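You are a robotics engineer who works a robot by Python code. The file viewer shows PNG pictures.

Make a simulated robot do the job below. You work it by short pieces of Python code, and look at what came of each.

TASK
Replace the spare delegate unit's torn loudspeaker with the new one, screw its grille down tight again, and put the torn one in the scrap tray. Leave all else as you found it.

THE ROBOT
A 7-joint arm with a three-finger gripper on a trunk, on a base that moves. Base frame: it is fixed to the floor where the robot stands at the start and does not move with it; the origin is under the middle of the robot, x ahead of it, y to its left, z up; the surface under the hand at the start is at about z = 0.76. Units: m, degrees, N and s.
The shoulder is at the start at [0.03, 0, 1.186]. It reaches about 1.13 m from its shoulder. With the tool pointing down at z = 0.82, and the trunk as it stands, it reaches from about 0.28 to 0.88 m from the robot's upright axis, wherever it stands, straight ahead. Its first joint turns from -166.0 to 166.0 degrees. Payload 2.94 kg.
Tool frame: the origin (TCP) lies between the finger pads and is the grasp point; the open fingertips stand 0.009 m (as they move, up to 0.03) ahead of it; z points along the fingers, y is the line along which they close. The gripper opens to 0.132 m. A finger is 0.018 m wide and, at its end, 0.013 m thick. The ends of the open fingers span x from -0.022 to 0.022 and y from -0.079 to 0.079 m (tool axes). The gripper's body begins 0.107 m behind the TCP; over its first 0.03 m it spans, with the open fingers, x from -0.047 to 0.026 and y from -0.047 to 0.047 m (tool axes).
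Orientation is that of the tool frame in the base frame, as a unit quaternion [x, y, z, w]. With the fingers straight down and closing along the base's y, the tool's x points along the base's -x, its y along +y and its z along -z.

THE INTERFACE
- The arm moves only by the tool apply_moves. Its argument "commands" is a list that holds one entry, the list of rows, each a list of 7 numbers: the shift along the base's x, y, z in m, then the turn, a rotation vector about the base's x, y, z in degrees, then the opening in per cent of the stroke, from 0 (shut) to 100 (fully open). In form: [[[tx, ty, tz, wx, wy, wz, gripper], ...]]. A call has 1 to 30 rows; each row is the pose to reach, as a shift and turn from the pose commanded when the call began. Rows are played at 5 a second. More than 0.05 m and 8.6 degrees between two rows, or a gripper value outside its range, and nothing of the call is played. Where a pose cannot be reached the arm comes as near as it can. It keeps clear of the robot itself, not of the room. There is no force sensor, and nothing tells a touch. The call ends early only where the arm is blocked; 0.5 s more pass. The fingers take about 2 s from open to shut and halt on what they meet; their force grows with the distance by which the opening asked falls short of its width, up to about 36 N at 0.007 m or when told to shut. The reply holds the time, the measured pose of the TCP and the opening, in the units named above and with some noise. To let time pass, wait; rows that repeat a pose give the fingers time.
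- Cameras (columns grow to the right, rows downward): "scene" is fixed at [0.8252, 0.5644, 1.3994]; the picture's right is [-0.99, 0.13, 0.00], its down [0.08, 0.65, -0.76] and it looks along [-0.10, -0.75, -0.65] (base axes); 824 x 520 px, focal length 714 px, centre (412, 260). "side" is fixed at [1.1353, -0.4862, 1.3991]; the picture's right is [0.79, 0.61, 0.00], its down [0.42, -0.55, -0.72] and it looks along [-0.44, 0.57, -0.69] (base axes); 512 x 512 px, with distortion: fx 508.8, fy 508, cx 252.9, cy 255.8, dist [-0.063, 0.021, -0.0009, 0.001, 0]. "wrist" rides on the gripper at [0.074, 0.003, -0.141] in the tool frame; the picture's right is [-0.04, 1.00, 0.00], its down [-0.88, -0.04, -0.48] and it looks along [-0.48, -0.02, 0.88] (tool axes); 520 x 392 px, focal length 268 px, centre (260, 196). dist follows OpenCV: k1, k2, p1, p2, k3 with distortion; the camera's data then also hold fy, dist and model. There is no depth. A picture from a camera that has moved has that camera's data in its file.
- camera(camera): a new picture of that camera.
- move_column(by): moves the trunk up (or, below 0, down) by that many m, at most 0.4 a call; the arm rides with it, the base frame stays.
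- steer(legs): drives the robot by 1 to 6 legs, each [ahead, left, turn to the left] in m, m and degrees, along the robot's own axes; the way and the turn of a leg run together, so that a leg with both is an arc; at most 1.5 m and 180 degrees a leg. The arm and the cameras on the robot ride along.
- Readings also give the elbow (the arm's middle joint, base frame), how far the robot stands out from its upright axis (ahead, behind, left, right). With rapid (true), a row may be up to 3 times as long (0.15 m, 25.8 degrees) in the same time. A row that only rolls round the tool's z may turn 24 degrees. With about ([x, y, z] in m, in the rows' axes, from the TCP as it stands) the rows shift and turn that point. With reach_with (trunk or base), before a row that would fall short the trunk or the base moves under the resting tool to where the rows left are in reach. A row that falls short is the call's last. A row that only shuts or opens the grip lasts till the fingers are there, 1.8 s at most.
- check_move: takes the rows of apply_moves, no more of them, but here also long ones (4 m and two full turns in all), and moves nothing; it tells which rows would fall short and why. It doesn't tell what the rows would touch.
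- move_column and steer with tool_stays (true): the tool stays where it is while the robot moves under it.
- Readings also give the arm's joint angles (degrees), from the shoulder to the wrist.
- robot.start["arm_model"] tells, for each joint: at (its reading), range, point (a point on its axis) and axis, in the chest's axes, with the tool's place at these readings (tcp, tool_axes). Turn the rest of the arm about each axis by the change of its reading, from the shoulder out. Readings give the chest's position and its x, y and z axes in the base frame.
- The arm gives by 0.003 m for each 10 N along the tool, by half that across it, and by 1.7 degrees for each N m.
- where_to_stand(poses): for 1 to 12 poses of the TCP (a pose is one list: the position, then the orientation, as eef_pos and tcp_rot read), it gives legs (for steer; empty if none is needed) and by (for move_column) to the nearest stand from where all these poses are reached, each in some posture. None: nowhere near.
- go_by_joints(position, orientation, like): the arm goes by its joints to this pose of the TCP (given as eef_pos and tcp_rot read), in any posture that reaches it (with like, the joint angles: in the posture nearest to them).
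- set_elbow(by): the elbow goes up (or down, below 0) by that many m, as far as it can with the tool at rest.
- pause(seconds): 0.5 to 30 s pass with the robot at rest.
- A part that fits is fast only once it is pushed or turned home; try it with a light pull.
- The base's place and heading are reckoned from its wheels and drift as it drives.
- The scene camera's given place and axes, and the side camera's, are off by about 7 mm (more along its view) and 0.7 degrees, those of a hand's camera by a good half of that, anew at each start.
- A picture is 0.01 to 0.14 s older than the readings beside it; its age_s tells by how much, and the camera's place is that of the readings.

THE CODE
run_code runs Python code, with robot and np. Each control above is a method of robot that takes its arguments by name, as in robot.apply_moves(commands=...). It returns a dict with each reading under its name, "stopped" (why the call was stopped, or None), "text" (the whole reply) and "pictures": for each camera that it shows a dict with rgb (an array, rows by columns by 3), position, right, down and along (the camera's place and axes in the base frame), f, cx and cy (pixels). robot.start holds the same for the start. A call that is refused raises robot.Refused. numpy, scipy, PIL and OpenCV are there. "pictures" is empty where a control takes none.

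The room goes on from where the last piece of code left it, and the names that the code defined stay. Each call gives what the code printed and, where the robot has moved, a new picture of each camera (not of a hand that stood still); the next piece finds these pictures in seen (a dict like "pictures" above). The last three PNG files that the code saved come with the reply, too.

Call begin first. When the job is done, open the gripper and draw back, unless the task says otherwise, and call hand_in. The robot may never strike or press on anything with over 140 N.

Request:
begin()

```text
The code runs in /workdir/runs/start0.
t: 0.0
eef_pos: [0.491, -0.0805, 1.0349]
tcp_rot: [0.001, 1.0, 0.0, -0.001]
opening: 0.1321
joint angles: [10.0, 3.0, 26.3, 108.7, 0.0, 41.8, -10.0]
elbow: [0.1821, -0.0266, 1.5858]
trunk travel left (down, up): [-0.25, 0.29]
robot x, y, heading: [-0.0003, 0.0005, 0.2]
stands out: [0.55, 0.27, 0.275, 0.27]
chest position: [0.0046, -0.0003, 1.1864]
chest axes: [[1.0, 0.0, -0.0037], [0.0, 1.0, -0.0004], [0.0037, 0.0004, 1.0]]
at 0 s; pictures: scene, wrist, side
```

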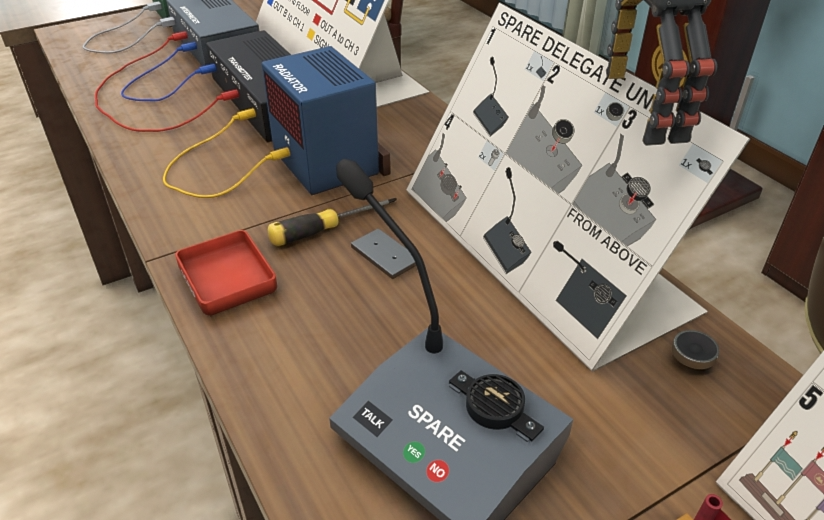

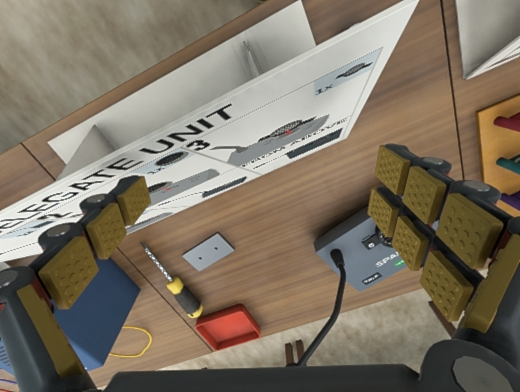

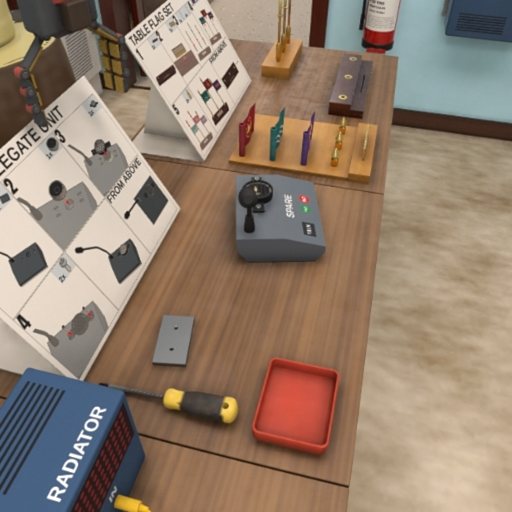

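```python
import numpy as np, cv2
from PIL import Image
print(robot.start.keys())
for k,v in robot.start.items():
    if k not in ('pictures',): print(k, v)
P=robot.start['pictures']
for c,p in P.items():
    print(c,{k:(v if k!='rgb' else v.shape) for k,v in p.items()})
def crop(img,x0,y0,x1,y1,s,name):
    a=img[y0:y1,x0:x1]
    a=cv2.resize(a,None,fx=s,fy=s,interpolation=cv2.INTER_CUBIC)
    Image.fromarray(a).save(name)
crop(P['scene']['rgb'],400,0,760,380,3,'a.png')
crop(P['scene']['rgb'],320,300,600,520,4,'b.png')
crop(P['side']['rgb'],0,70,200,400,3,'c.png')
```

```text
dict_keys(['stopped', 'text', 't', 'eef_pos', 'tcp_rot', 'opening', 'joint angles', 'elbow', 'trunk travel left (down, up)', 'robot x, y, heading', 'stands out', 'chest position', 'chest axes', 'pictures', 'arm_model'])
stopped None
text t: 0.0
eef_pos: [0.491, -0.0805, 1.0349]
tcp_rot: [0.001, 1.0, 0.0, -0.001]
opening: 0.1321
joint angles: [10.0, 3.0, 26.3, 108.7, 0.0, 41.8, -10.0]
elbow: [0.1821, -0.0266, 1.5858]
trunk travel left (down, up): [-0.25, 0.29]
robot x, y, heading: [-0.0003, 0.0005, 0.2]
stands out: [0.55, 0.27, 0.275, 0.27]
chest position: [0.0046, -0.0003, 1.1864]
chest axes: [[1.0, 0.0, -0.0037], [0.0, 1.0, -0.0004], [0.0037, 0.0004, 1.0]]
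t 0.0
eef_pos [0.491, -0.0805, 1.0349]
tcp_rot [0.001, 1.0, 0.0, -0.001]
opening 0.1321
joint angles [10.0, 3.0, 26.3, 108.7, 0.0, 41.8, -10.0]
elbow [0.1821, -0.0266, 1.5858]
trunk travel left (down, up) [-0.25, 0.29]
robot x, y, heading [-0.0003, 0.0005, 0.2]
stands out [0.55, 0.27, 0.275, 0.27]
chest position [0.0046, -0.0003, 1.1864]
chest axes [[1.0, 0.0, -0.0037], [0.0, 1.0, -0.0004], [0.0037, 0.0004, 1.0]]
arm_model {'at': [10.01, 2.95, 26.3, 108.75, 0.03, 41.85, -10.04], 'range': [[-164.0, 164.0], [-84.0, 118.0], [-26.0, 95.0], [2.0, 147.0], [-164.0, 164.0], [-115.0, 115.0], [-172.0, 172.0]], 'point': [[0.0263, -0.0004, -0.1768], [0.0256, -0.0005, 0.0012], [0.0361, -0.0025, 0.2245], [0.1788, -0.0279, 0.3998], [0.2965, -0.0486, 0.3299], [0.4823, -0.0812, 0.1219], [0.4827, -0.0812, 0.0519]], 'axis': [[0.0037, 0.0004, -1.0], [0.1738, 0.9848, 0.001], [0.1738, 0.9848, 0.001], [0.1738, 0.9848, 0.001], [0.6616, -0.116, -0.7408], [0.1742, 0.9847, 0.0014], [0.0063, 0.0003, -1.0]], 'slides': [False, False, False, False, False, False, False], 'tcp': [0.484, -0.0811, -0.1461], 'tool_axes': [[-1.0, -0.0001, -0.0063], [-0.0001, 1.0, 0.0003], [0.0063, 0.0003, -1.0]]}
scene {'position': array([0.8252, 0.5644, 1.3994]), 'right': array([-0.9918,  0.1279,  0.    ]), 'down': array([ 0.0832,  0.6454, -0.7593]), 'along': array([-0.0971, -0.753 , -0.6508]), 'f': 714.3, 'cx': 412.0, 'cy': 260.0, 'age_s': 0.046, 'rgb': (520, 824, 3)}
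wrist {'position': array([ 0.4186, -0.0769,  1.1764]), 'right': array([4.210e-02, 9.991e-01, 3.000e-04]), 'down': array([ 0.8789, -0.0372,  0.4755]), 'along': array([ 0.4751, -0.0198, -0.8797]), 'f': 267.6, 'cx': 260.0, 'cy': 196.0, 'age_s': 0.034, 'rgb': (392, 520, 3)}
side {'position': array([ 1.1353, -0.4862,  1.3991]), 'right': array([0.7925, 0.6099, 0.    ]), 'down': array([ 0.4209, -0.547 , -0.7236]), 'along': array([-0.4413,  0.5735, -0.6902]), 'f': 508.8, 'cx': 252.9, 'cy': 255.8, 'fy': 508.0, 'dist': array([-0.063 ,  0.021 , -0.0009,  0.001 ,  0.    ]), 'model': 'radial', 'age_s': 0.017, 'rgb': (512, 512, 3)}
at 0 s; pictures: a.png, b.png, c.png
```

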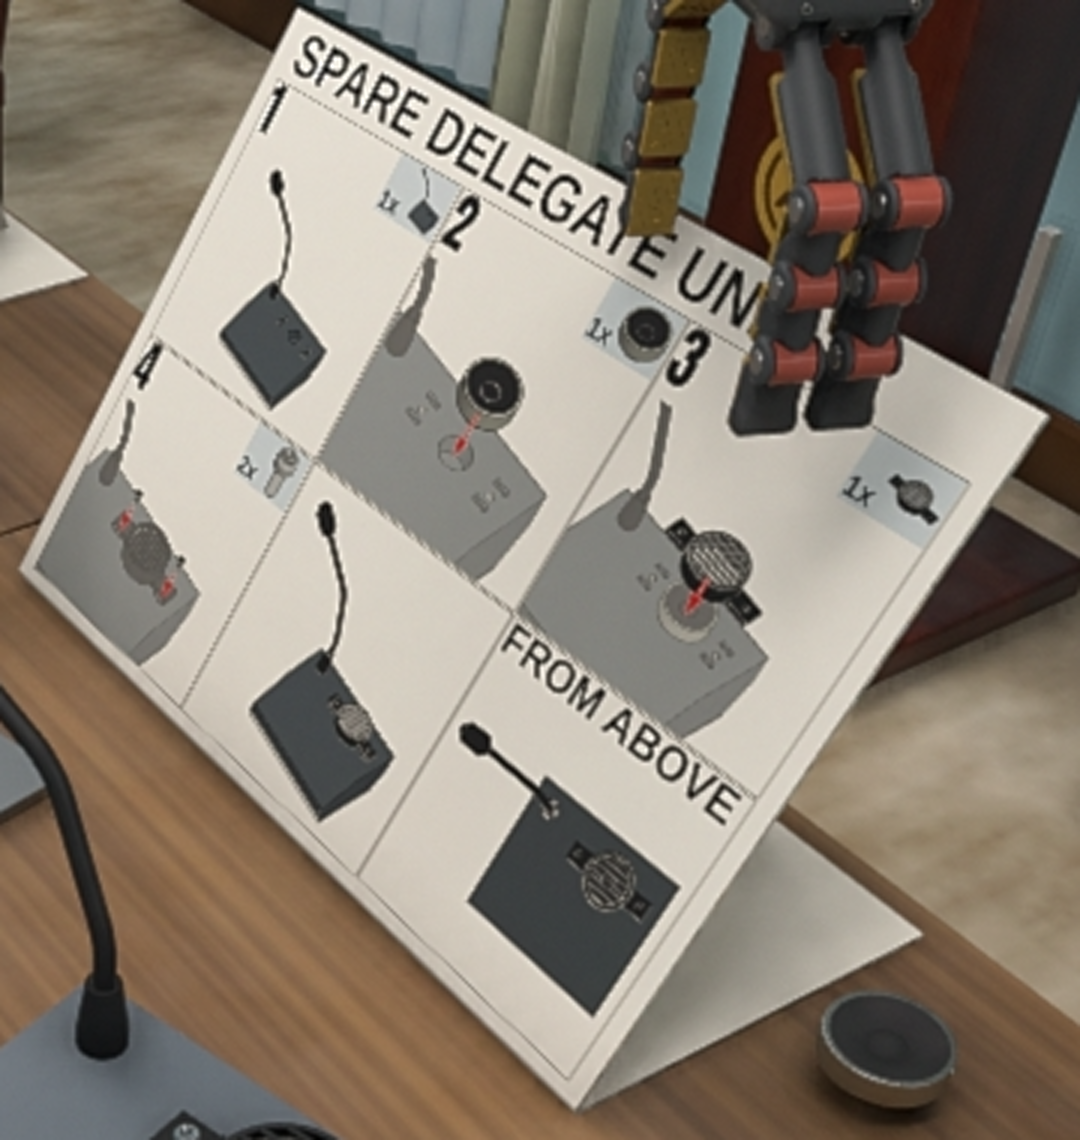

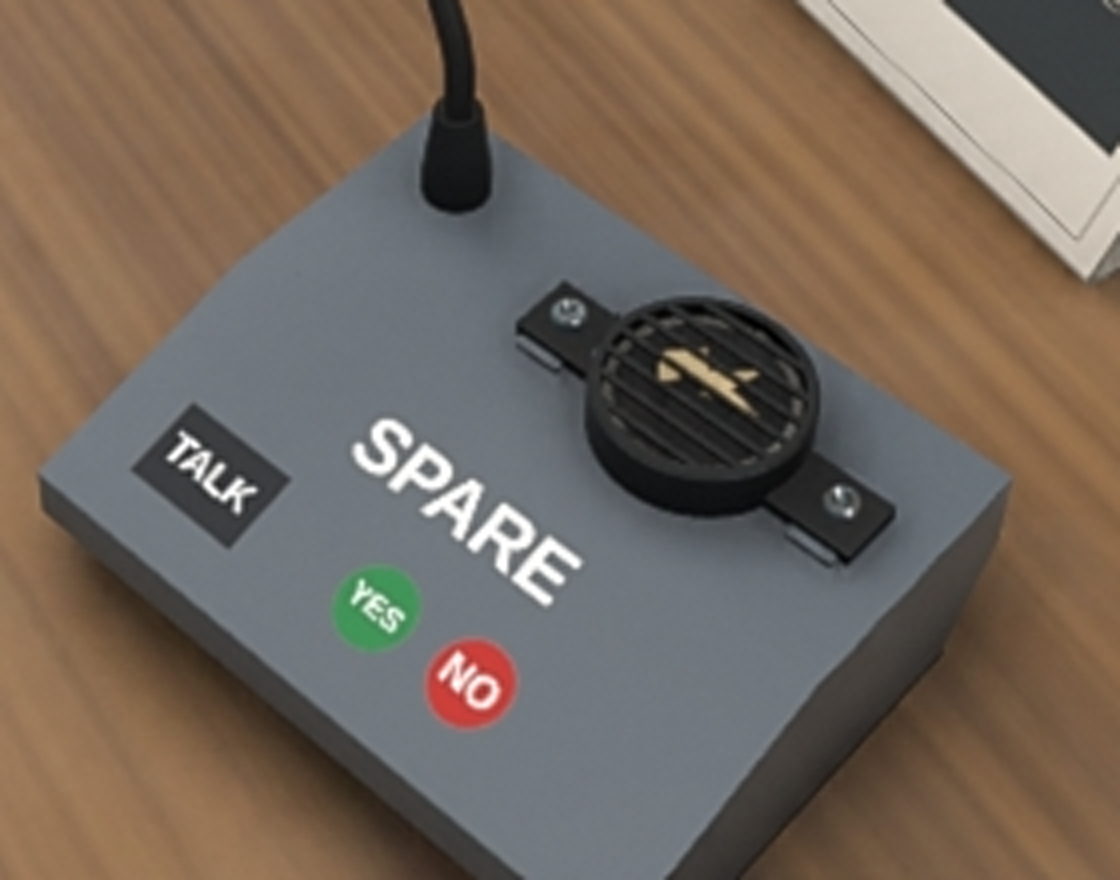

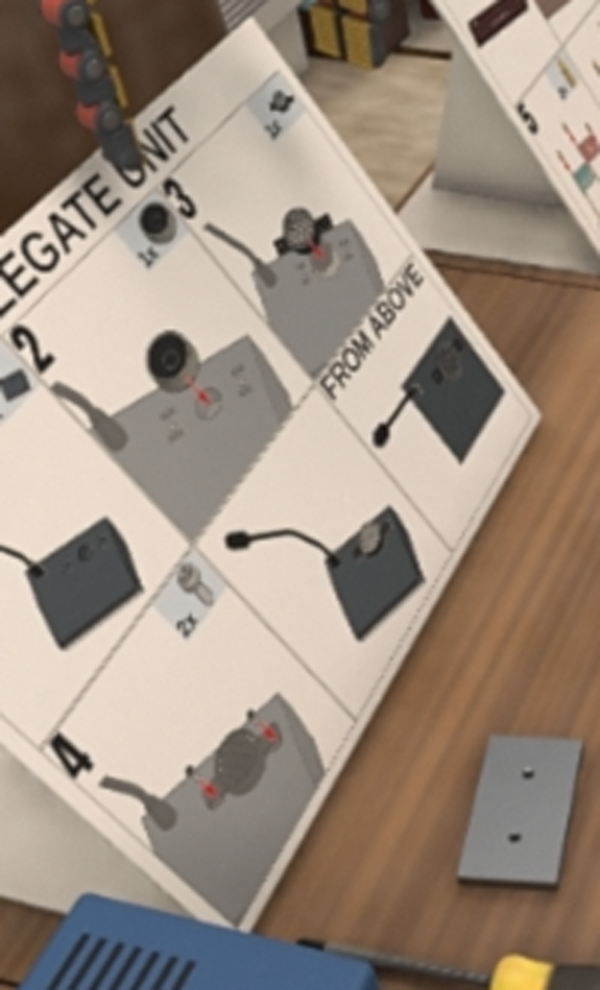

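```python
from scipy.spatial.transform import Rotation as R
np.set_printoptions(precision=4,suppress=True,linewidth=160)
def ray(p,u,v):
    x=(u-p['cx'])/p['f']; y=(v-p['cy'])/p.get('fy',p['f'])
    if 'dist' in p:
        K=np.array([[p['f'],0,p['cx']],[0,p.get('fy',p['f']),p['cy']],[0,0,1]])
        x,y=cv2.undistortPoints(np.array([[[u,v]]],float),K,np.array(p['dist']))[0,0]
    d=np.array(p['along'])+x*np.array(p['right'])+y*np.array(p['down'])
    return np.array(p['position']),d/np.linalg.norm(d)
def onz(p,u,v,z):
    o,d=ray(p,u,v); return o+d*(z-o[2])/d[2]
def tri(*obs):
    A=np.zeros((3,3));b=np.zeros(3);rs=[ray(*o) for o in obs]
    for o,d in rs:
        M=np.eye(3)-np.outer(d,d);A+=M;b+=M@o
    X=np.linalg.solve(A,b)
    return X,[round(float(np.linalg.norm(np.cross(X-o,d))),4) for o,d in rs]
def proj(p,X):
    v=np.array(X)-np.array(p['position'])
    x,y,z=v@p['right'],v@p['down'],v@p['along']
    x/=z;y/=z
    if 'dist' in p:
        k1,k2,p1,p2,k3=p['dist'];r2=x*x+y*y;g=1+k1*r2+k2*r2**2+k3*r2**3
        x,y=x*g+2*p1*x*y+p2*(r2+2*x*x),y*g+p1*(r2+2*y*y)+2*p2*x*y
    return np.array([p['cx']+p['f']*x,p['cy']+p.get('fy',p['f'])*y])
S,D,W=P['scene'],P['side'],P['wrist']
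print('plate hole1',tri((S,391,259),(D,176,328),(W,216,249)))
print('plate hole2',tri((S,375,243),(D,171.5,349),(W,199,258)))
print('sd butt',tri((S,268,236),(D,237,411)))
print('sd tip',tri((S,396,200),(D,100,385),(W,143,243)))
print('mic top',tri((S,346,168),(D,249,226)))
print('mic base',tri((S,434,343),(D,246,236)))
print('grille',tri((S,496,395),(D,256,190)))
print('tray',tri((S,227,272),(D,297,407),(W,229,329)))
print('sign corner low',tri((S,594,369),(D,180,210),(W,349,136)))
print('sign top corner',tri((S,748,138),(D,85,77),(W,420,0)))
for n,uv in dict(spk=(696,347),sign1=(408,190),sign2=(594,369),sign3=(707,311)).items(): print(n,onz(S,*uv,0.76 if n!='spk' else 0.78))
crop(S['rgb'],150,150,440,330,4,'a.png')
crop(D['rgb'],80,280,360,470,4,'b.png')
crop(D['rgb'],210,160,350,280,7,'c.png')
```

```text
plate hole1 (array([ 0.7503, -0.1719,  0.7741]), [0.0102, 0.0085, 0.0039])
plate hole2 (array([ 0.7705, -0.2063,  0.7752]), [0.0084, 0.0067, 0.005])
sd butt (array([ 0.9166, -0.2254,  0.7858]), [0.0075, 0.0075])
sd tip (array([ 0.7308, -0.3101,  0.7708]), [0.0075, 0.0059, 0.0028])
mic top (array([ 0.8172, -0.0883,  0.9708]), [0.0051, 0.0051])
mic base (array([0.728 , 0.0298, 0.8163]), [0.0044, 0.0044])
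grille (array([0.6791, 0.1242, 0.8363]), [0.0059, 0.0059])
tray (array([ 0.9729, -0.1688,  0.7791]), [0.0068, 0.0059, 0.0043])
sign corner low (array([0.5419, 0.0532, 0.7694]), [0.0059, 0.0035, 0.0036])
sign top corner (array([ 0.4069, -0.007 ,  1.0301]), [0.0066, 0.0017, 0.0056])
spk [0.4241 0.0448 0.78  ]
sign1 [ 0.7146 -0.3419  0.76  ]
sign2 [0.5441 0.0457 0.76  ]
sign3 [ 0.371  -0.0288  0.76  ]
at 0 s; pictures: a.png, b.png, c.png
```

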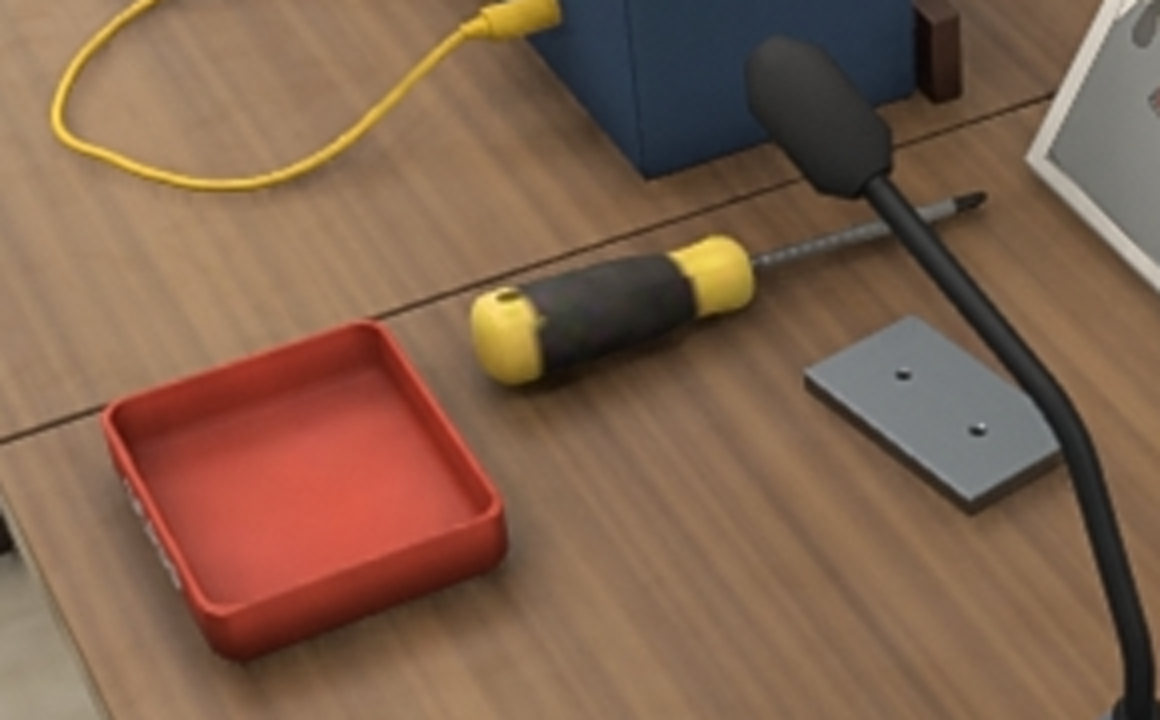

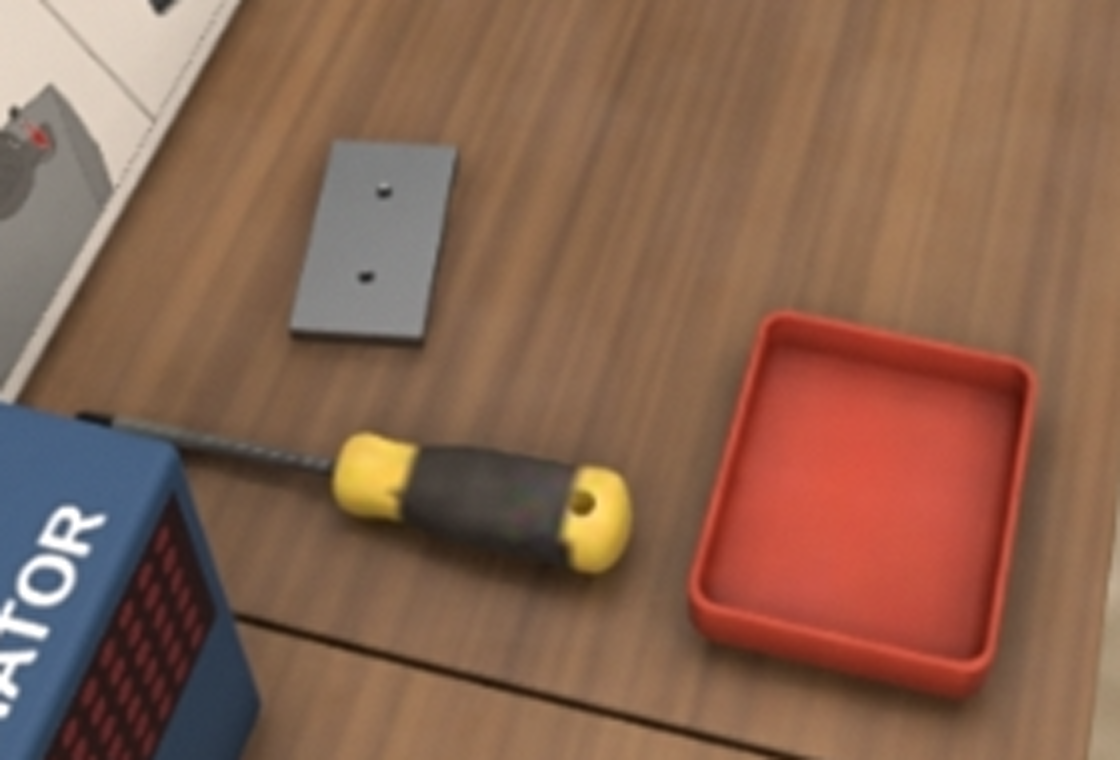

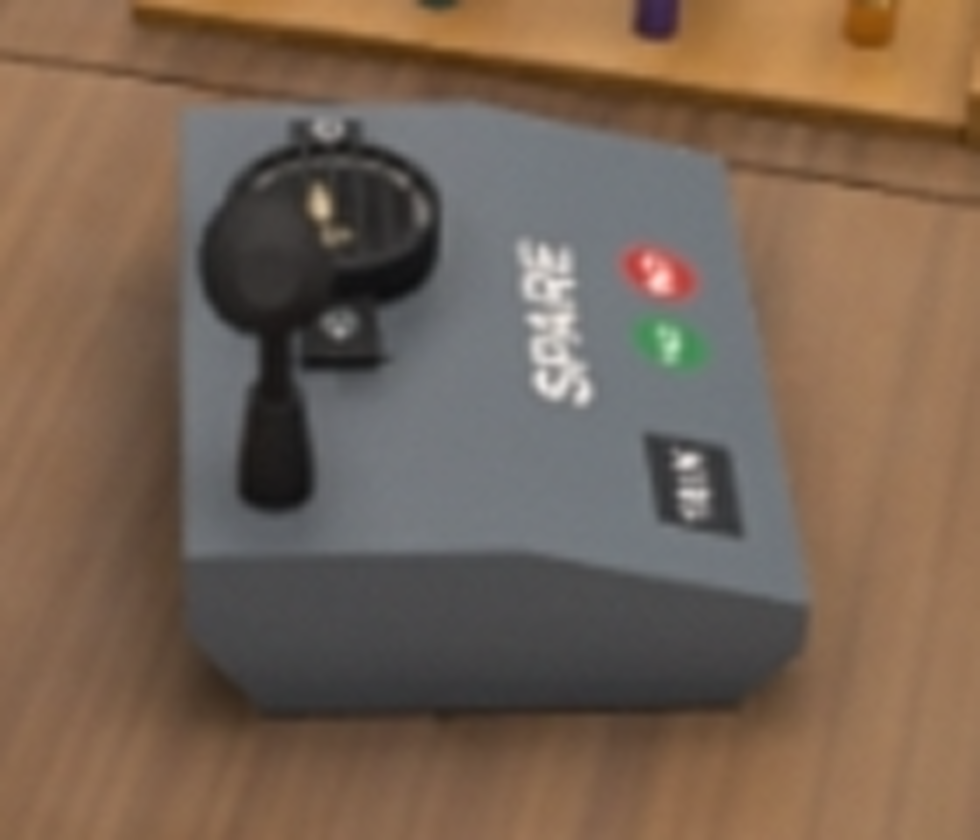

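```python
class St: pass
st=St()
st.p=np.array(robot.start['eef_pos']); st.R=R.from_quat(robot.start['tcp_rot']); st.g=100; st.last=robot.start
RD=R.from_quat([0,1,0,0])
def down(yaw=0,tilt=0):
    # tool down, yaw about base z; tilt about tool y
    return R.from_euler('z',yaw,degrees=True)*RD*R.from_euler('y',tilt,degrees=True)
def meas(r=None):
    r=r or st.last
    return np.array(r['eef_pos']),R.from_quat(r['tcp_rot'])
def show(r=None):
    r=r or st.last
    p,q=meas(r)
    print('t',r['t'],'p',p,'err mm',((p-st.p)*1000).round(1),'rot err',np.degrees((q*st.R.inv()).as_rotvec()).round(2),'open',r['opening'],'J',r['joint angles'],'stop',r['stopped'])
def rows_of(poses):
    return [[*(np.array(p)-st.p),*np.degrees((q*st.R.inv()).as_rotvec()),g] for p,q,g in poses]
def play(poses,**kw):
    for i in range(0,len(poses),30):
        ch=poses[i:i+30]
        rows=[[float(x) for x in r] for r in rows_of(ch)]
        r=robot.apply_moves(commands=[rows],**kw); st.last=r
        st.g=ch[-1][2]
        if r['stopped']:
            print('STOPPED',r['text']); st.p,st.R=meas(r); return r
        st.p,st.R=np.array(ch[-1][0],float),ch[-1][1]
    return r
def path(p=None,q=None,g=None,v=0.03,w=7,p0=None,q0=None,n=None):
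    p0=st.p if p0 is None else p0; q0=st.R if q0 is None else q0
    p=p0 if p is None else np.array(p,float); q=q0 if q is None else q; g=st.g if g is None else g
    rv=(q*q0.inv()).as_rotvec()
    n=n or max(1,int(np.ceil(max(np.linalg.norm(p-p0)/v,np.degrees(np.linalg.norm(rv))/w))))
    return [(p0+(p-p0)*k/n,R.from_rotvec(rv*k/n)*q0,g) for k in range(1,n+1)]
def go(p=None,q=None,g=None,v=0.03,w=7,quiet=False,**kw):
    r=play(path(p,q,g,v,w),**kw)
    if not quiet: show(r)
    return r
def check(poses):
    r=robot.check_move(commands=[[[float(x) for x in r] for r in rows_of(poses)]]); print(r['text']); return r
def cam(c): 
    r=robot.camera(camera=c); return r['pictures'][c]
r=go([0.491,-0.08,1.16],down(0))
print(r['text'], r['pictures'].keys())
r=go([0.62,0.10,1.13],down(0))
r=robot.camera(camera='wrist'); print(r.keys(), r['text'])
```

```text
t 2.1 p [ 0.4906 -0.0796  1.1617] err mm [-0.4  0.4  1.7] rot err [-0.11  0.11 -0.11] open 0.1321 J [10.0, -3.1, 18.9, 105.8, 0.0, 58.3, -10.0] stop None
t: 2.1
eef_pos: [0.4906, -0.0796, 1.1617]
tcp_rot: [0.001, 1.0, -0.001, -0.001]
opening: 0.1321
joint angles: [10.0, -3.1, 18.9, 105.8, 0.0, 58.3, -10.0]
elbow: [0.1177, -0.0169, 1.6117]
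joints allow a turn about the tool's z of: [180.0, -160.0]
trunk travel left (down, up): [-0.25, 0.29]
robot x, y, heading: [-0.0003, 0.0005, 0.2]
stands out: [0.545, 0.27, 0.275, 0.27]
chest position: [0.0046, 0.0001, 1.185]
chest axes: [[1.0, 0.0, -0.0032], [0.0, 1.0, -0.0004], [0.0032, 0.0004, 1.0]] dict_keys([])
t 4.9 p [0.6188 0.0999 1.1318] err mm [-1.2 -0.1  1.8] rot err [-0.11  0.11 -0.11] open 0.1321 J [-9.5, 14.7, 17.2, 87.6, 0.0, 60.3, 9.5] stop None
dict_keys(['stopped', 'text', 'taken', 'pictures']) taken
at 5 s; pictures: scene, wrist, side
```

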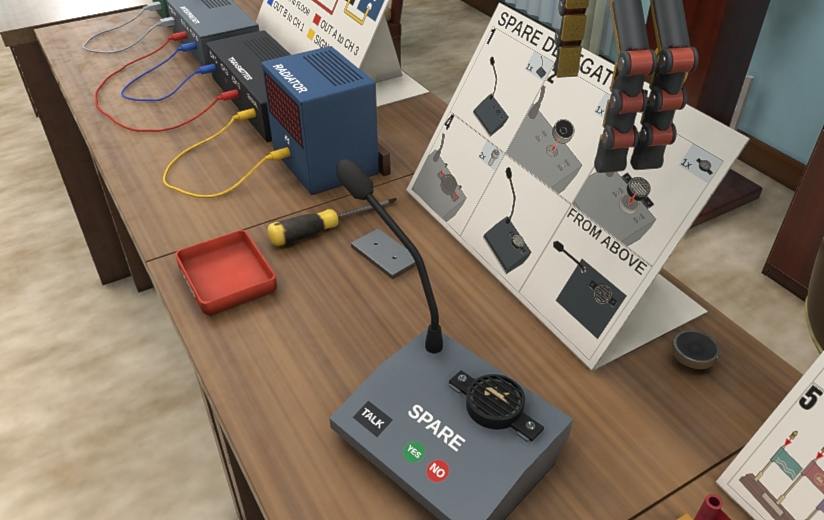

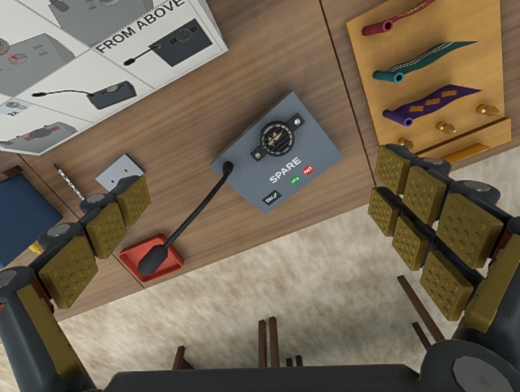

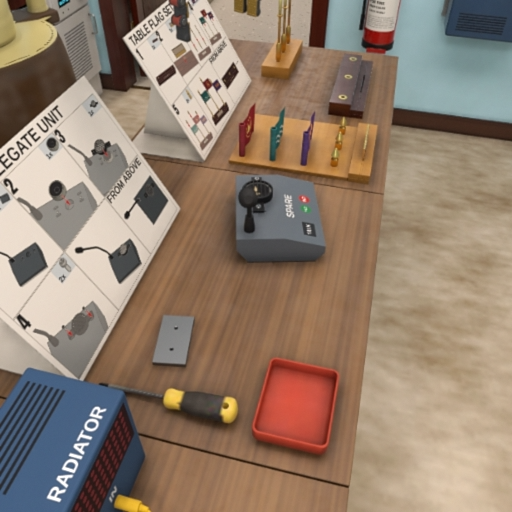

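```python
def avgpose(n=4):
    ps=[];qs=[]
    for i in range(n):
        r=robot.pause(seconds=0.5); st.last=r
        ps.append(r['eef_pos']);qs.append(r['tcp_rot'])
    return np.mean(ps,0),R.from_quat(qs).mean(),np.std(ps,0)
print(avgpose(8)[0::2])
shots=[]
def snap(tag=''):
    p,q,_=avgpose(2)
    w=cam('wrist'); w['tcp']=p; w['q']=q; w['tag']=tag; shots.append(w); return w
def big(p,name,s=2,box=None):
    h,w=p['rgb'].shape[:2]
    box=box or (0,0,w,h)
    crop(p['rgb'],*box,s,name)
snap('a')
go([0.66,0.15,1.0],down(0)); w=snap('b'); big(w,'a.png')
go([0.68,0.145,0.90],down(0)); w=snap('c'); big(w,'b.png')
print({k:v for k,v in w.items() if k!='rgb'})
```

```text
(array([0.6187, 0.1   , 1.1317]), array([0., 0., 0.]))
t 11.6 p [0.659  0.1479 1.0021] err mm [-1.  -2.1  2.1] rot err [-0.11  0.11 -0.11] open 0.1321 J [-13.3, 27.0, 21.0, 81.4, 0.0, 50.4, 13.3] stop None
t 14.0 p [0.6812 0.1443 0.9006] err mm [ 1.2 -0.7  0.6] rot err [-0.11  0.11 -0.11] open 0.1321 J [-12.4, 35.9, 23.7, 76.9, 0.0, 43.3, 12.4] stop None
{'position': array([0.6068, 0.1464, 1.0414]), 'right': array([ 0.0438,  0.9991, -0.0004]), 'down': array([ 0.8787, -0.0383,  0.476 ]), 'along': array([ 0.4756, -0.0213, -0.8794]), 'f': 267.6, 'cx': 260.0, 'cy': 196.0, 'age_s': 0.044, 'tcp': array([0.6808, 0.1438, 0.8999]), 'q': Rotation.from_matrix(array([[-1.   ,  0.002, -0.002],
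                            [ 0.002,  1.   , -0.002],
                            [ 0.002, -0.002, -1.   ]])), 'tag': 'c'}
at 15 s; pictures: scene, wrist, side, a.png, b.png
```

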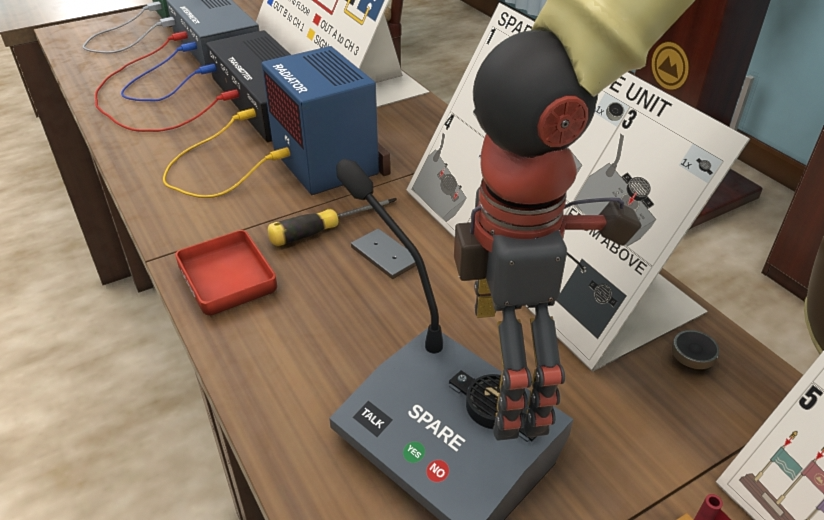

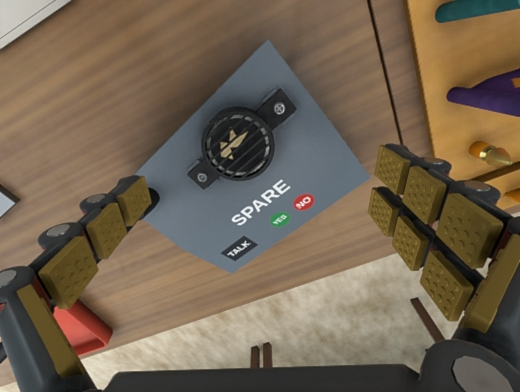

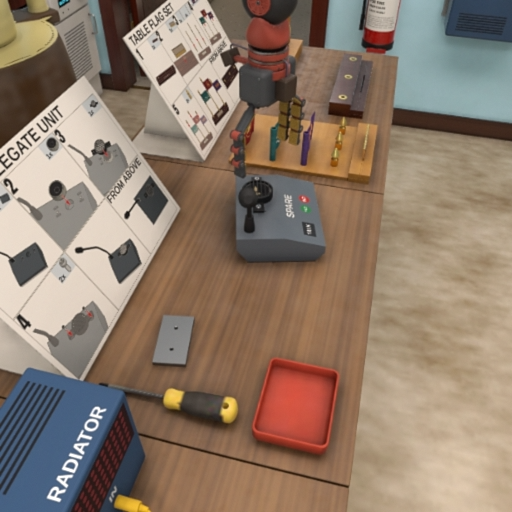

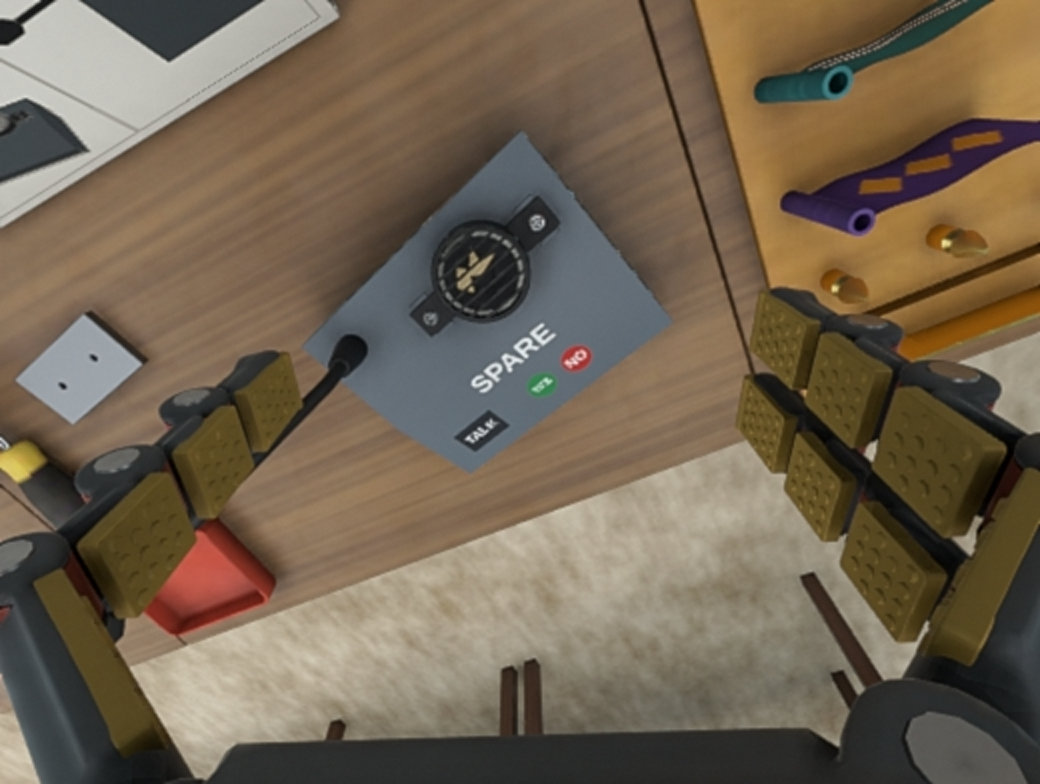

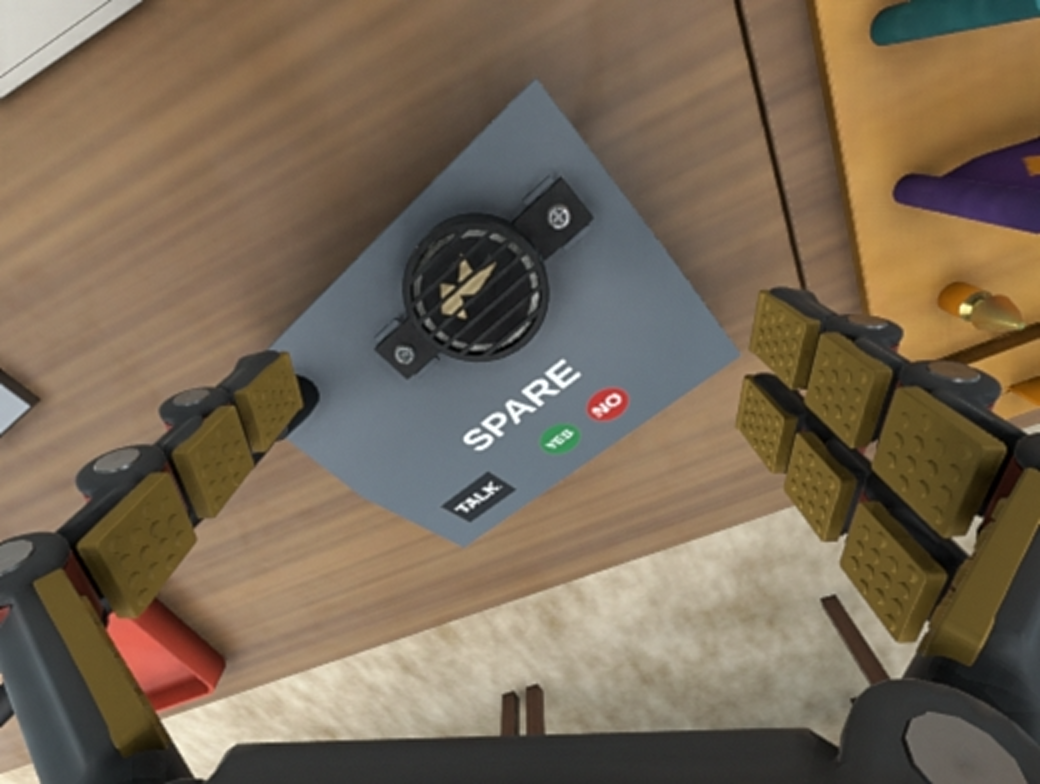

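```python
go([0.68,0.145,1.02],down(0))
for i,(p,yaw,tilt) in enumerate([([0.66,0.13,1.02],45,0),([0.66,0.13,1.02],95,0),([0.66,0.12,1.05],150,0),([0.66,0.12,1.05],60,15),([0.66,0.14,1.03],-50,0),([0.66,0.14,1.03],-110,0)]):
    q=down(yaw,tilt)
    # go through yaw steps
    if abs(np.degrees((q*st.R.inv()).magnitude()))>100:
        go(p,R.from_rotvec((q*st.R.inv()).as_rotvec()/2)*st.R,quiet=True)
    go(p,q); snap('v%d'%i)
def mosaic(ims,name,cols=3,s=1):
    ims=[cv2.resize(i,None,fx=s,fy=s,interpolation=cv2.INTER_CUBIC) for i in ims]
    h=max(i.shape[0] for i in ims);w=max(i.shape[1] for i in ims)
    rows=(len(ims)+cols-1)//cols
    M=np.zeros((rows*h,cols*w,3),np.uint8)
    for k,i in enumerate(ims):
        y=k//cols*h;x=k%cols*w;M[y:y+i.shape[0],x:x+i.shape[1]]=i
    Image.fromarray(M).save(name)
mosaic([s['rgb'] for s in shots[-6:]],'a.png')
```

```text
t 16.3 p [0.6767 0.144  1.0206] err mm [-3.3 -1.   0.6] rot err [-0.11 -0.23  0.11] open 0.1321 J [-12.5, 27.8, 19.8, 78.6, 0.0, 53.3, 12.4] stop None
t 18.7 p [0.6589 0.1295 1.0223] err mm [-1.1 -0.5  2.3] rot err [ 0.15 -0.06  0.18] open 0.1321 J [-11.5, 24.7, 21.2, 81.9, 0.2, 51.8, -33.7] stop None
t 21.7 p [0.6591 0.1291 1.0218] err mm [-0.9 -0.9  1.8] rot err [0.08 0.08 0.27] open 0.1321 J [-11.6, 24.8, 21.4, 81.5, 0.2, 52.1, -83.9] stop None
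t 24.6 p [0.6596 0.1201 1.0529] err mm [-0.4  0.1  2.9] rot err [-0.11  0.03  0.09] open 0.1321 J [-10.8, 23.0, 20.4, 81.3, -0.1, 55.1, -139.4] stop None
t 28.7 p [0.6608 0.1183 1.0514] err mm [ 0.8 -1.7  1.4] rot err [ 0.02  0.   -0.1 ] open 0.1321 J [-15.0, 30.1, 18.6, 72.9, -11.1, 69.2, -39.8] stop None
t 33.7 p [0.6583 0.1398 1.0316] err mm [-1.7 -0.2  1.6] rot err [ 0.15  0.06 -0.05] open 0.1321 J [-12.4, 23.2, 23.8, 79.3, 0.2, 53.6, 62.3] stop None
t 36.9 p [0.6599 0.1384 1.0305] err mm [-0.1 -1.6  0.5] rot err [-0.13  0.19  0.05] open 0.1321 J [-12.5, 23.1, 23.9, 79.1, -0.1, 53.7, 122.5] stop None
at 38 s; pictures: scene, wrist, side, a.png
```

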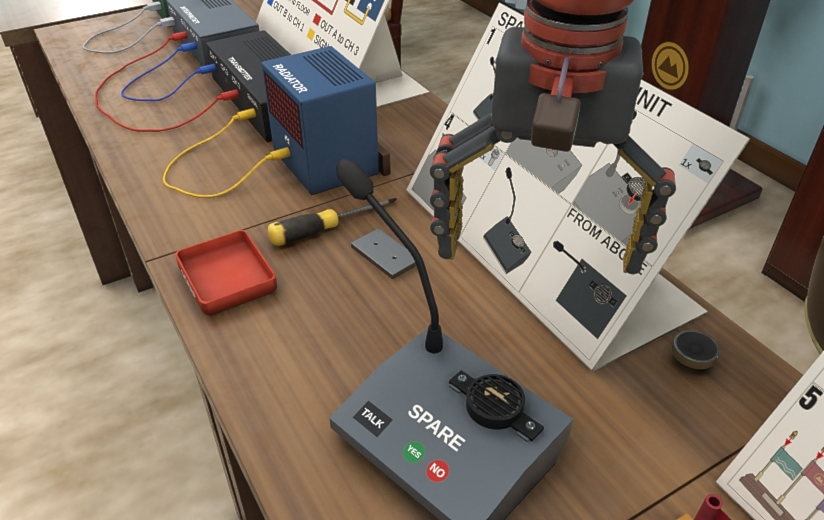

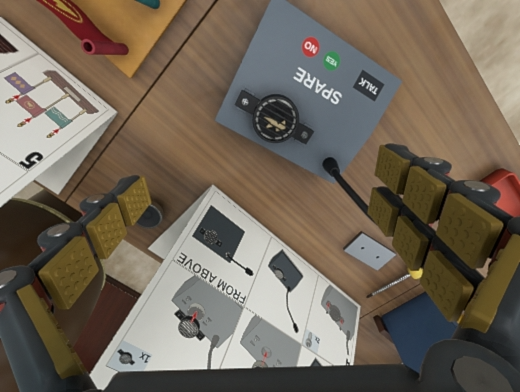

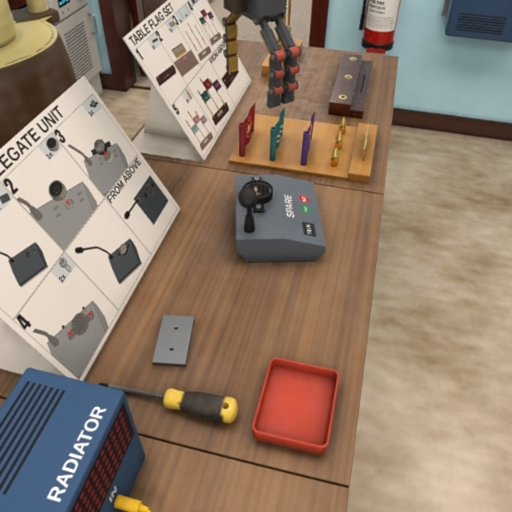

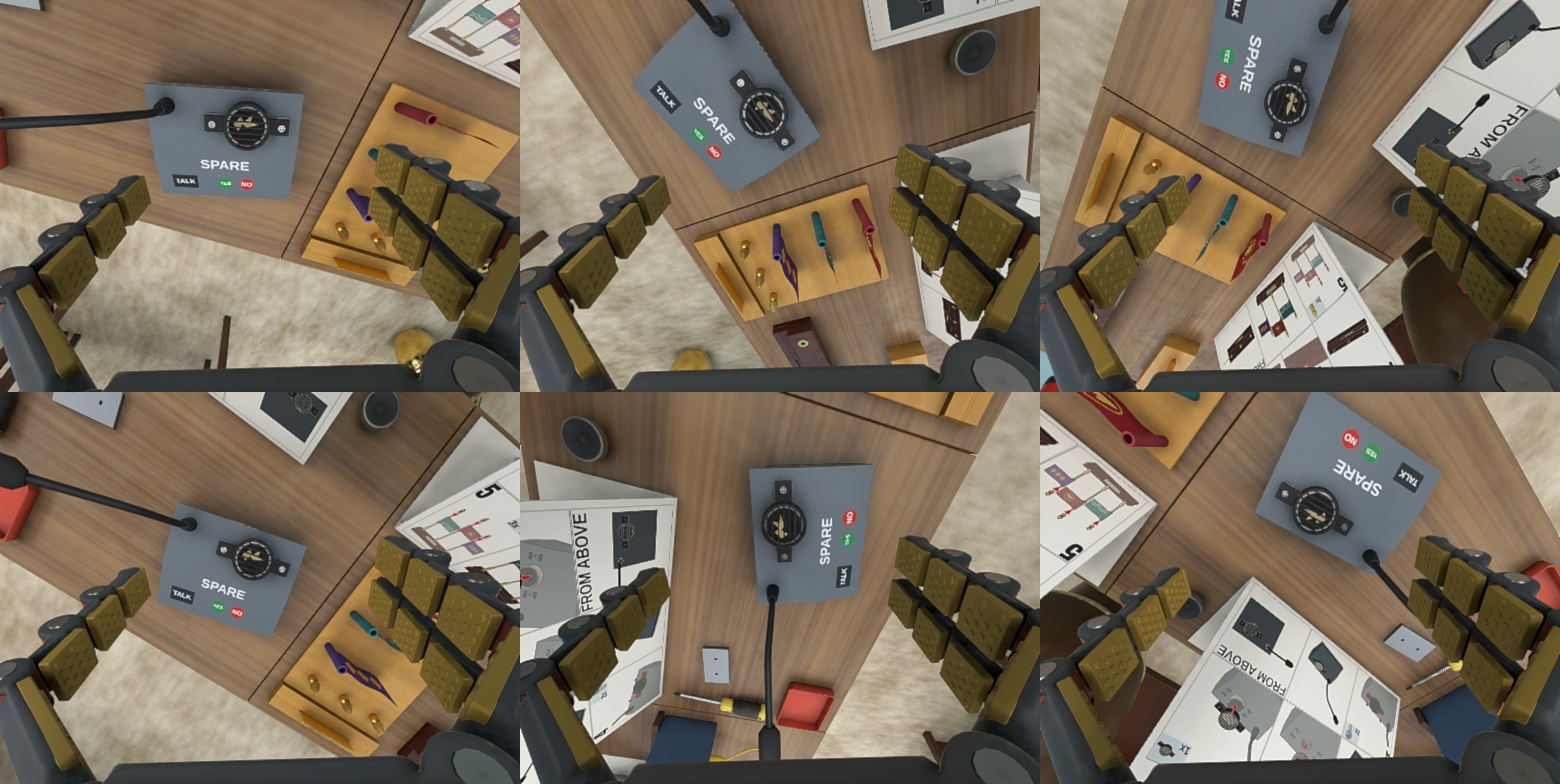

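```python
go([0.62,0.14,1.10],down(-40),quiet=True)
go([0.52,0.16,1.08],down(60),quiet=True); snap('s0')
go([0.50,0.13,1.08],down(20),quiet=True); snap('s1')
go([0.62,0.05,1.15],down(0),quiet=True)
go([0.76,-0.18,1.12],down(0)); snap('d0')
go([0.78,-0.21,1.05],down(24)); snap('d1')
go([0.80,-0.21,1.05],down(-40)); snap('d2')
go([0.80,-0.21,1.05],down(-100)); snap('d3')
mosaic([s['rgb'] for s in shots[-6:]],'a.png')
```

```text
t 52.2 p [ 0.7586 -0.1783  1.1183] err mm [-1.4  1.7 -1.7] rot err [ 0.23  0.   -0.11] open 0.1321 J [13.9, 37.6, 13.1, 57.1, 0.2, 71.9, -13.9] stop None
t 54.6 p [ 0.7785 -0.2087  1.0502] err mm [-1.5  1.3  0.2] rot err [ 0.27 -0.18  0.13] open 0.1321 J [15.8, 44.5, 13.6, 53.0, 0.3, 68.4, -40.1] stop None
t 58.2 p [ 0.8002 -0.2107  1.0514] err mm [ 0.2 -0.7  1.4] rot err [-0.19 -0.18  0.23] open 0.1321 J [15.4, 49.0, 11.2, 47.9, 0.0, 71.3, 24.5] stop None
t 62.0 p [ 0.799  -0.2107  1.0513] err mm [-1.  -0.7  1.3] rot err [-0.24  0.1   0.18] open 0.1321 J [15.3, 49.1, 11.1, 47.7, -0.3, 71.8, 84.5] stop None
at 63 s; pictures: scene, wrist, side, a.png
```

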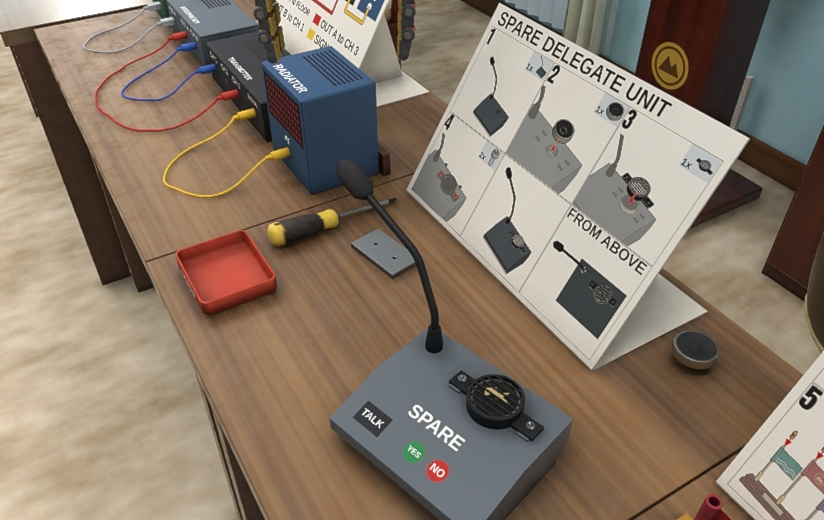

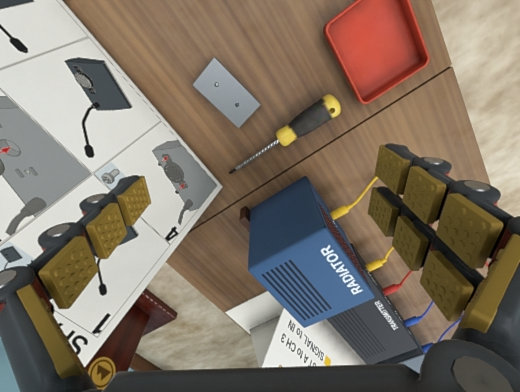

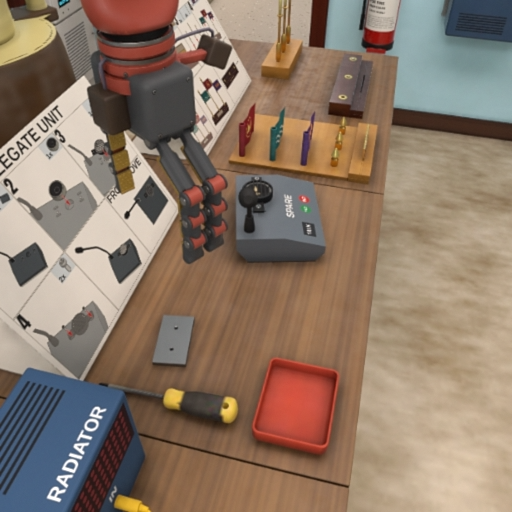

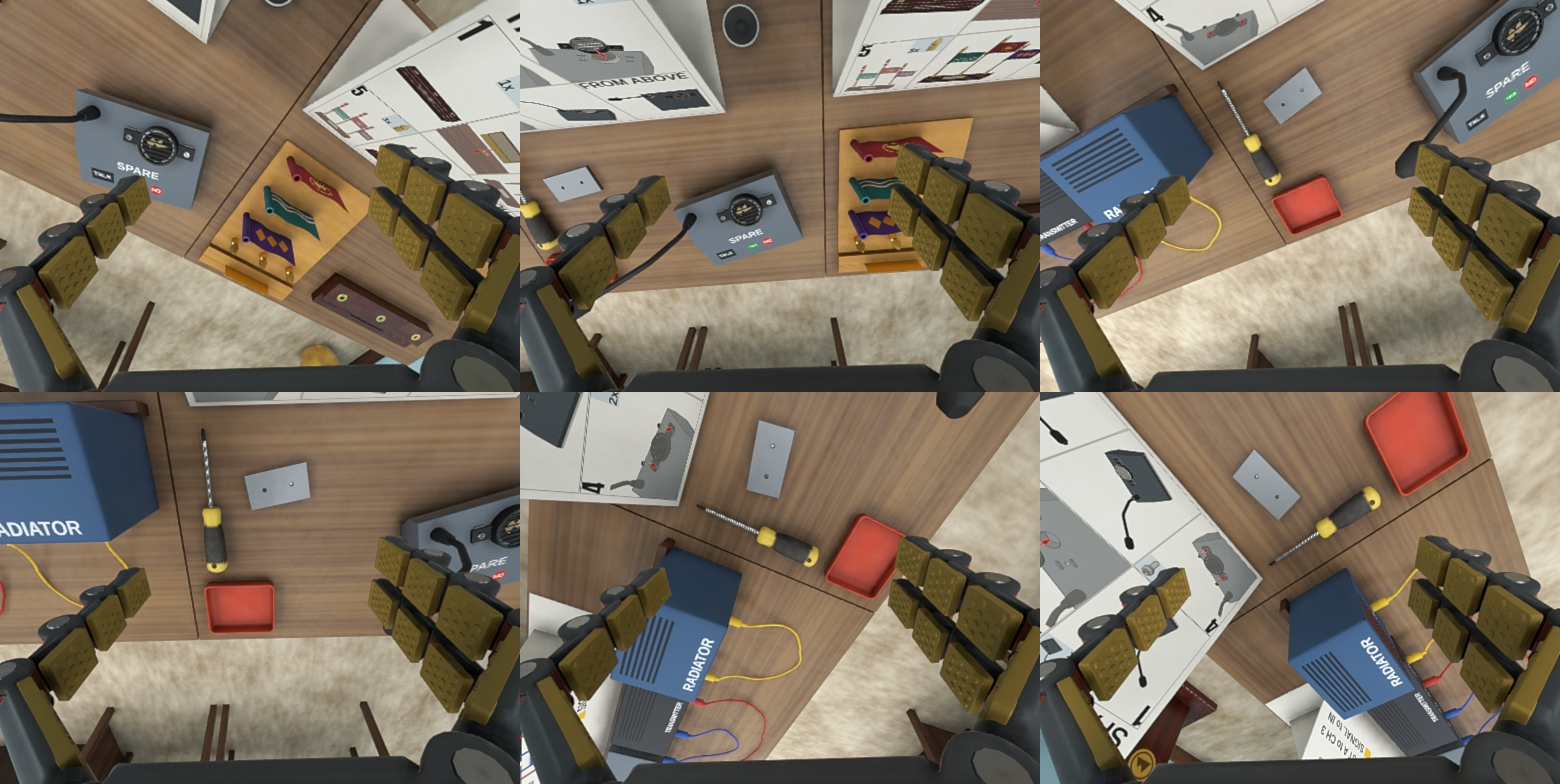

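```python
import pickle, itertools
from scipy.optimize import least_squares
from scipy.sparse import lil_matrix
S0,D0=cam('scene'),P['side']
# gripper mask for the open hand
gm=np.full((392,520),255,np.uint8)
cv2.fillPoly(gm,[np.array([[0,255],[45,215],[85,188],[130,168],[158,172],[158,215],[105,275],[70,320],[100,365],[410,358],[440,325],[362,225],[365,180],[378,137],[450,150],[520,180],[520,392],[0,392]])],0)
sift=cv2.SIFT_create(contrastThreshold=0.015)
def feats(p,mask=None):
    g=cv2.cvtColor(p['rgb'],cv2.COLOR_RGB2GRAY)
    k,d=sift.detectAndCompute(g,mask)
    d=np.sqrt(d/np.maximum(d.sum(1,keepdims=True),1e-6))
    return np.array([x.pt for x in k])-0.25,d   # sift upsampling bias
views=shots+[S0,D0]
F=[feats(v,gm if i<len(shots) else None) for i,v in enumerate(views)]
print([len(f[0]) for f in F])
def rays(p,uv):
    uv=np.asarray(uv,float)
    if 'dist' in p:
        K=np.array([[p['f'],0,p['cx']],[0,p.get('fy',p['f']),p['cy']],[0,0,1]])
        xy=cv2.undistortPoints(uv[:,None],K,np.array(p['dist']))[:,0]
    else: xy=(uv-[p['cx'],p['cy']])/p['f']
    d=p['along']+xy[:,:1]*p['right']+xy[:,1:]*p['down']
    return d/np.linalg.norm(d,axis=1,keepdims=True)
bf=cv2.BFMatcher()
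M=[]
for i,j in itertools.combinations(range(len(views)),2):
    m=bf.knnMatch(F[i][1],F[j][1],k=2)
    m=[a for a,b in m if a.distance<0.75*b.distance]
    if not m: continue
    a=np.array([x.queryIdx for x in m]);b=np.array([x.trainIdx for x in m])
    d1=rays(views[i],F[i][0][a]);d2=rays(views[j],F[j][0][b]);o1=views[i]['position'];o2=views[j]['position']
    for k in range(len(a)):
        A=np.array([d1[k],-d2[k]]).T
        t=np.linalg.lstsq(A,o2-o1,rcond=None)[0]
        X1=o1+t[0]*d1[k];X2=o2+t[1]*d2[k]
        if t.min()>0.1 and np.linalg.norm(X1-X2)<0.025*t.max() and 0.72<X1[2]<1.06: M.append((i,a[k],j,b[k]))
print(len(M), sum(m[2]==len(shots) for m in M), sum(m[2]==len(shots)+1 for m in M))
par={}
def find(x):
    while par.setdefault(x,x)!=x: x=par[x]
    return x
for i,a,j,b in M: par[find((i,a))]=find((j,b))
tr={}
for x in list(par): tr.setdefault(find(x),[]).append(x)
tracks=[t for t in tr.values() if len(set(i for i,_ in t))==len(t) and len(t)>=3]
print(len(tracks),sum(len(t) for t in tracks))
```

```text
[953, 702, 632, 770, 769, 784, 705, 683, 838, 937, 849, 1071, 711, 697, 663, 1938, 1752]
4524 506 347
433 1811
at 63 s; pictures: none, as the robot has not moved
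```

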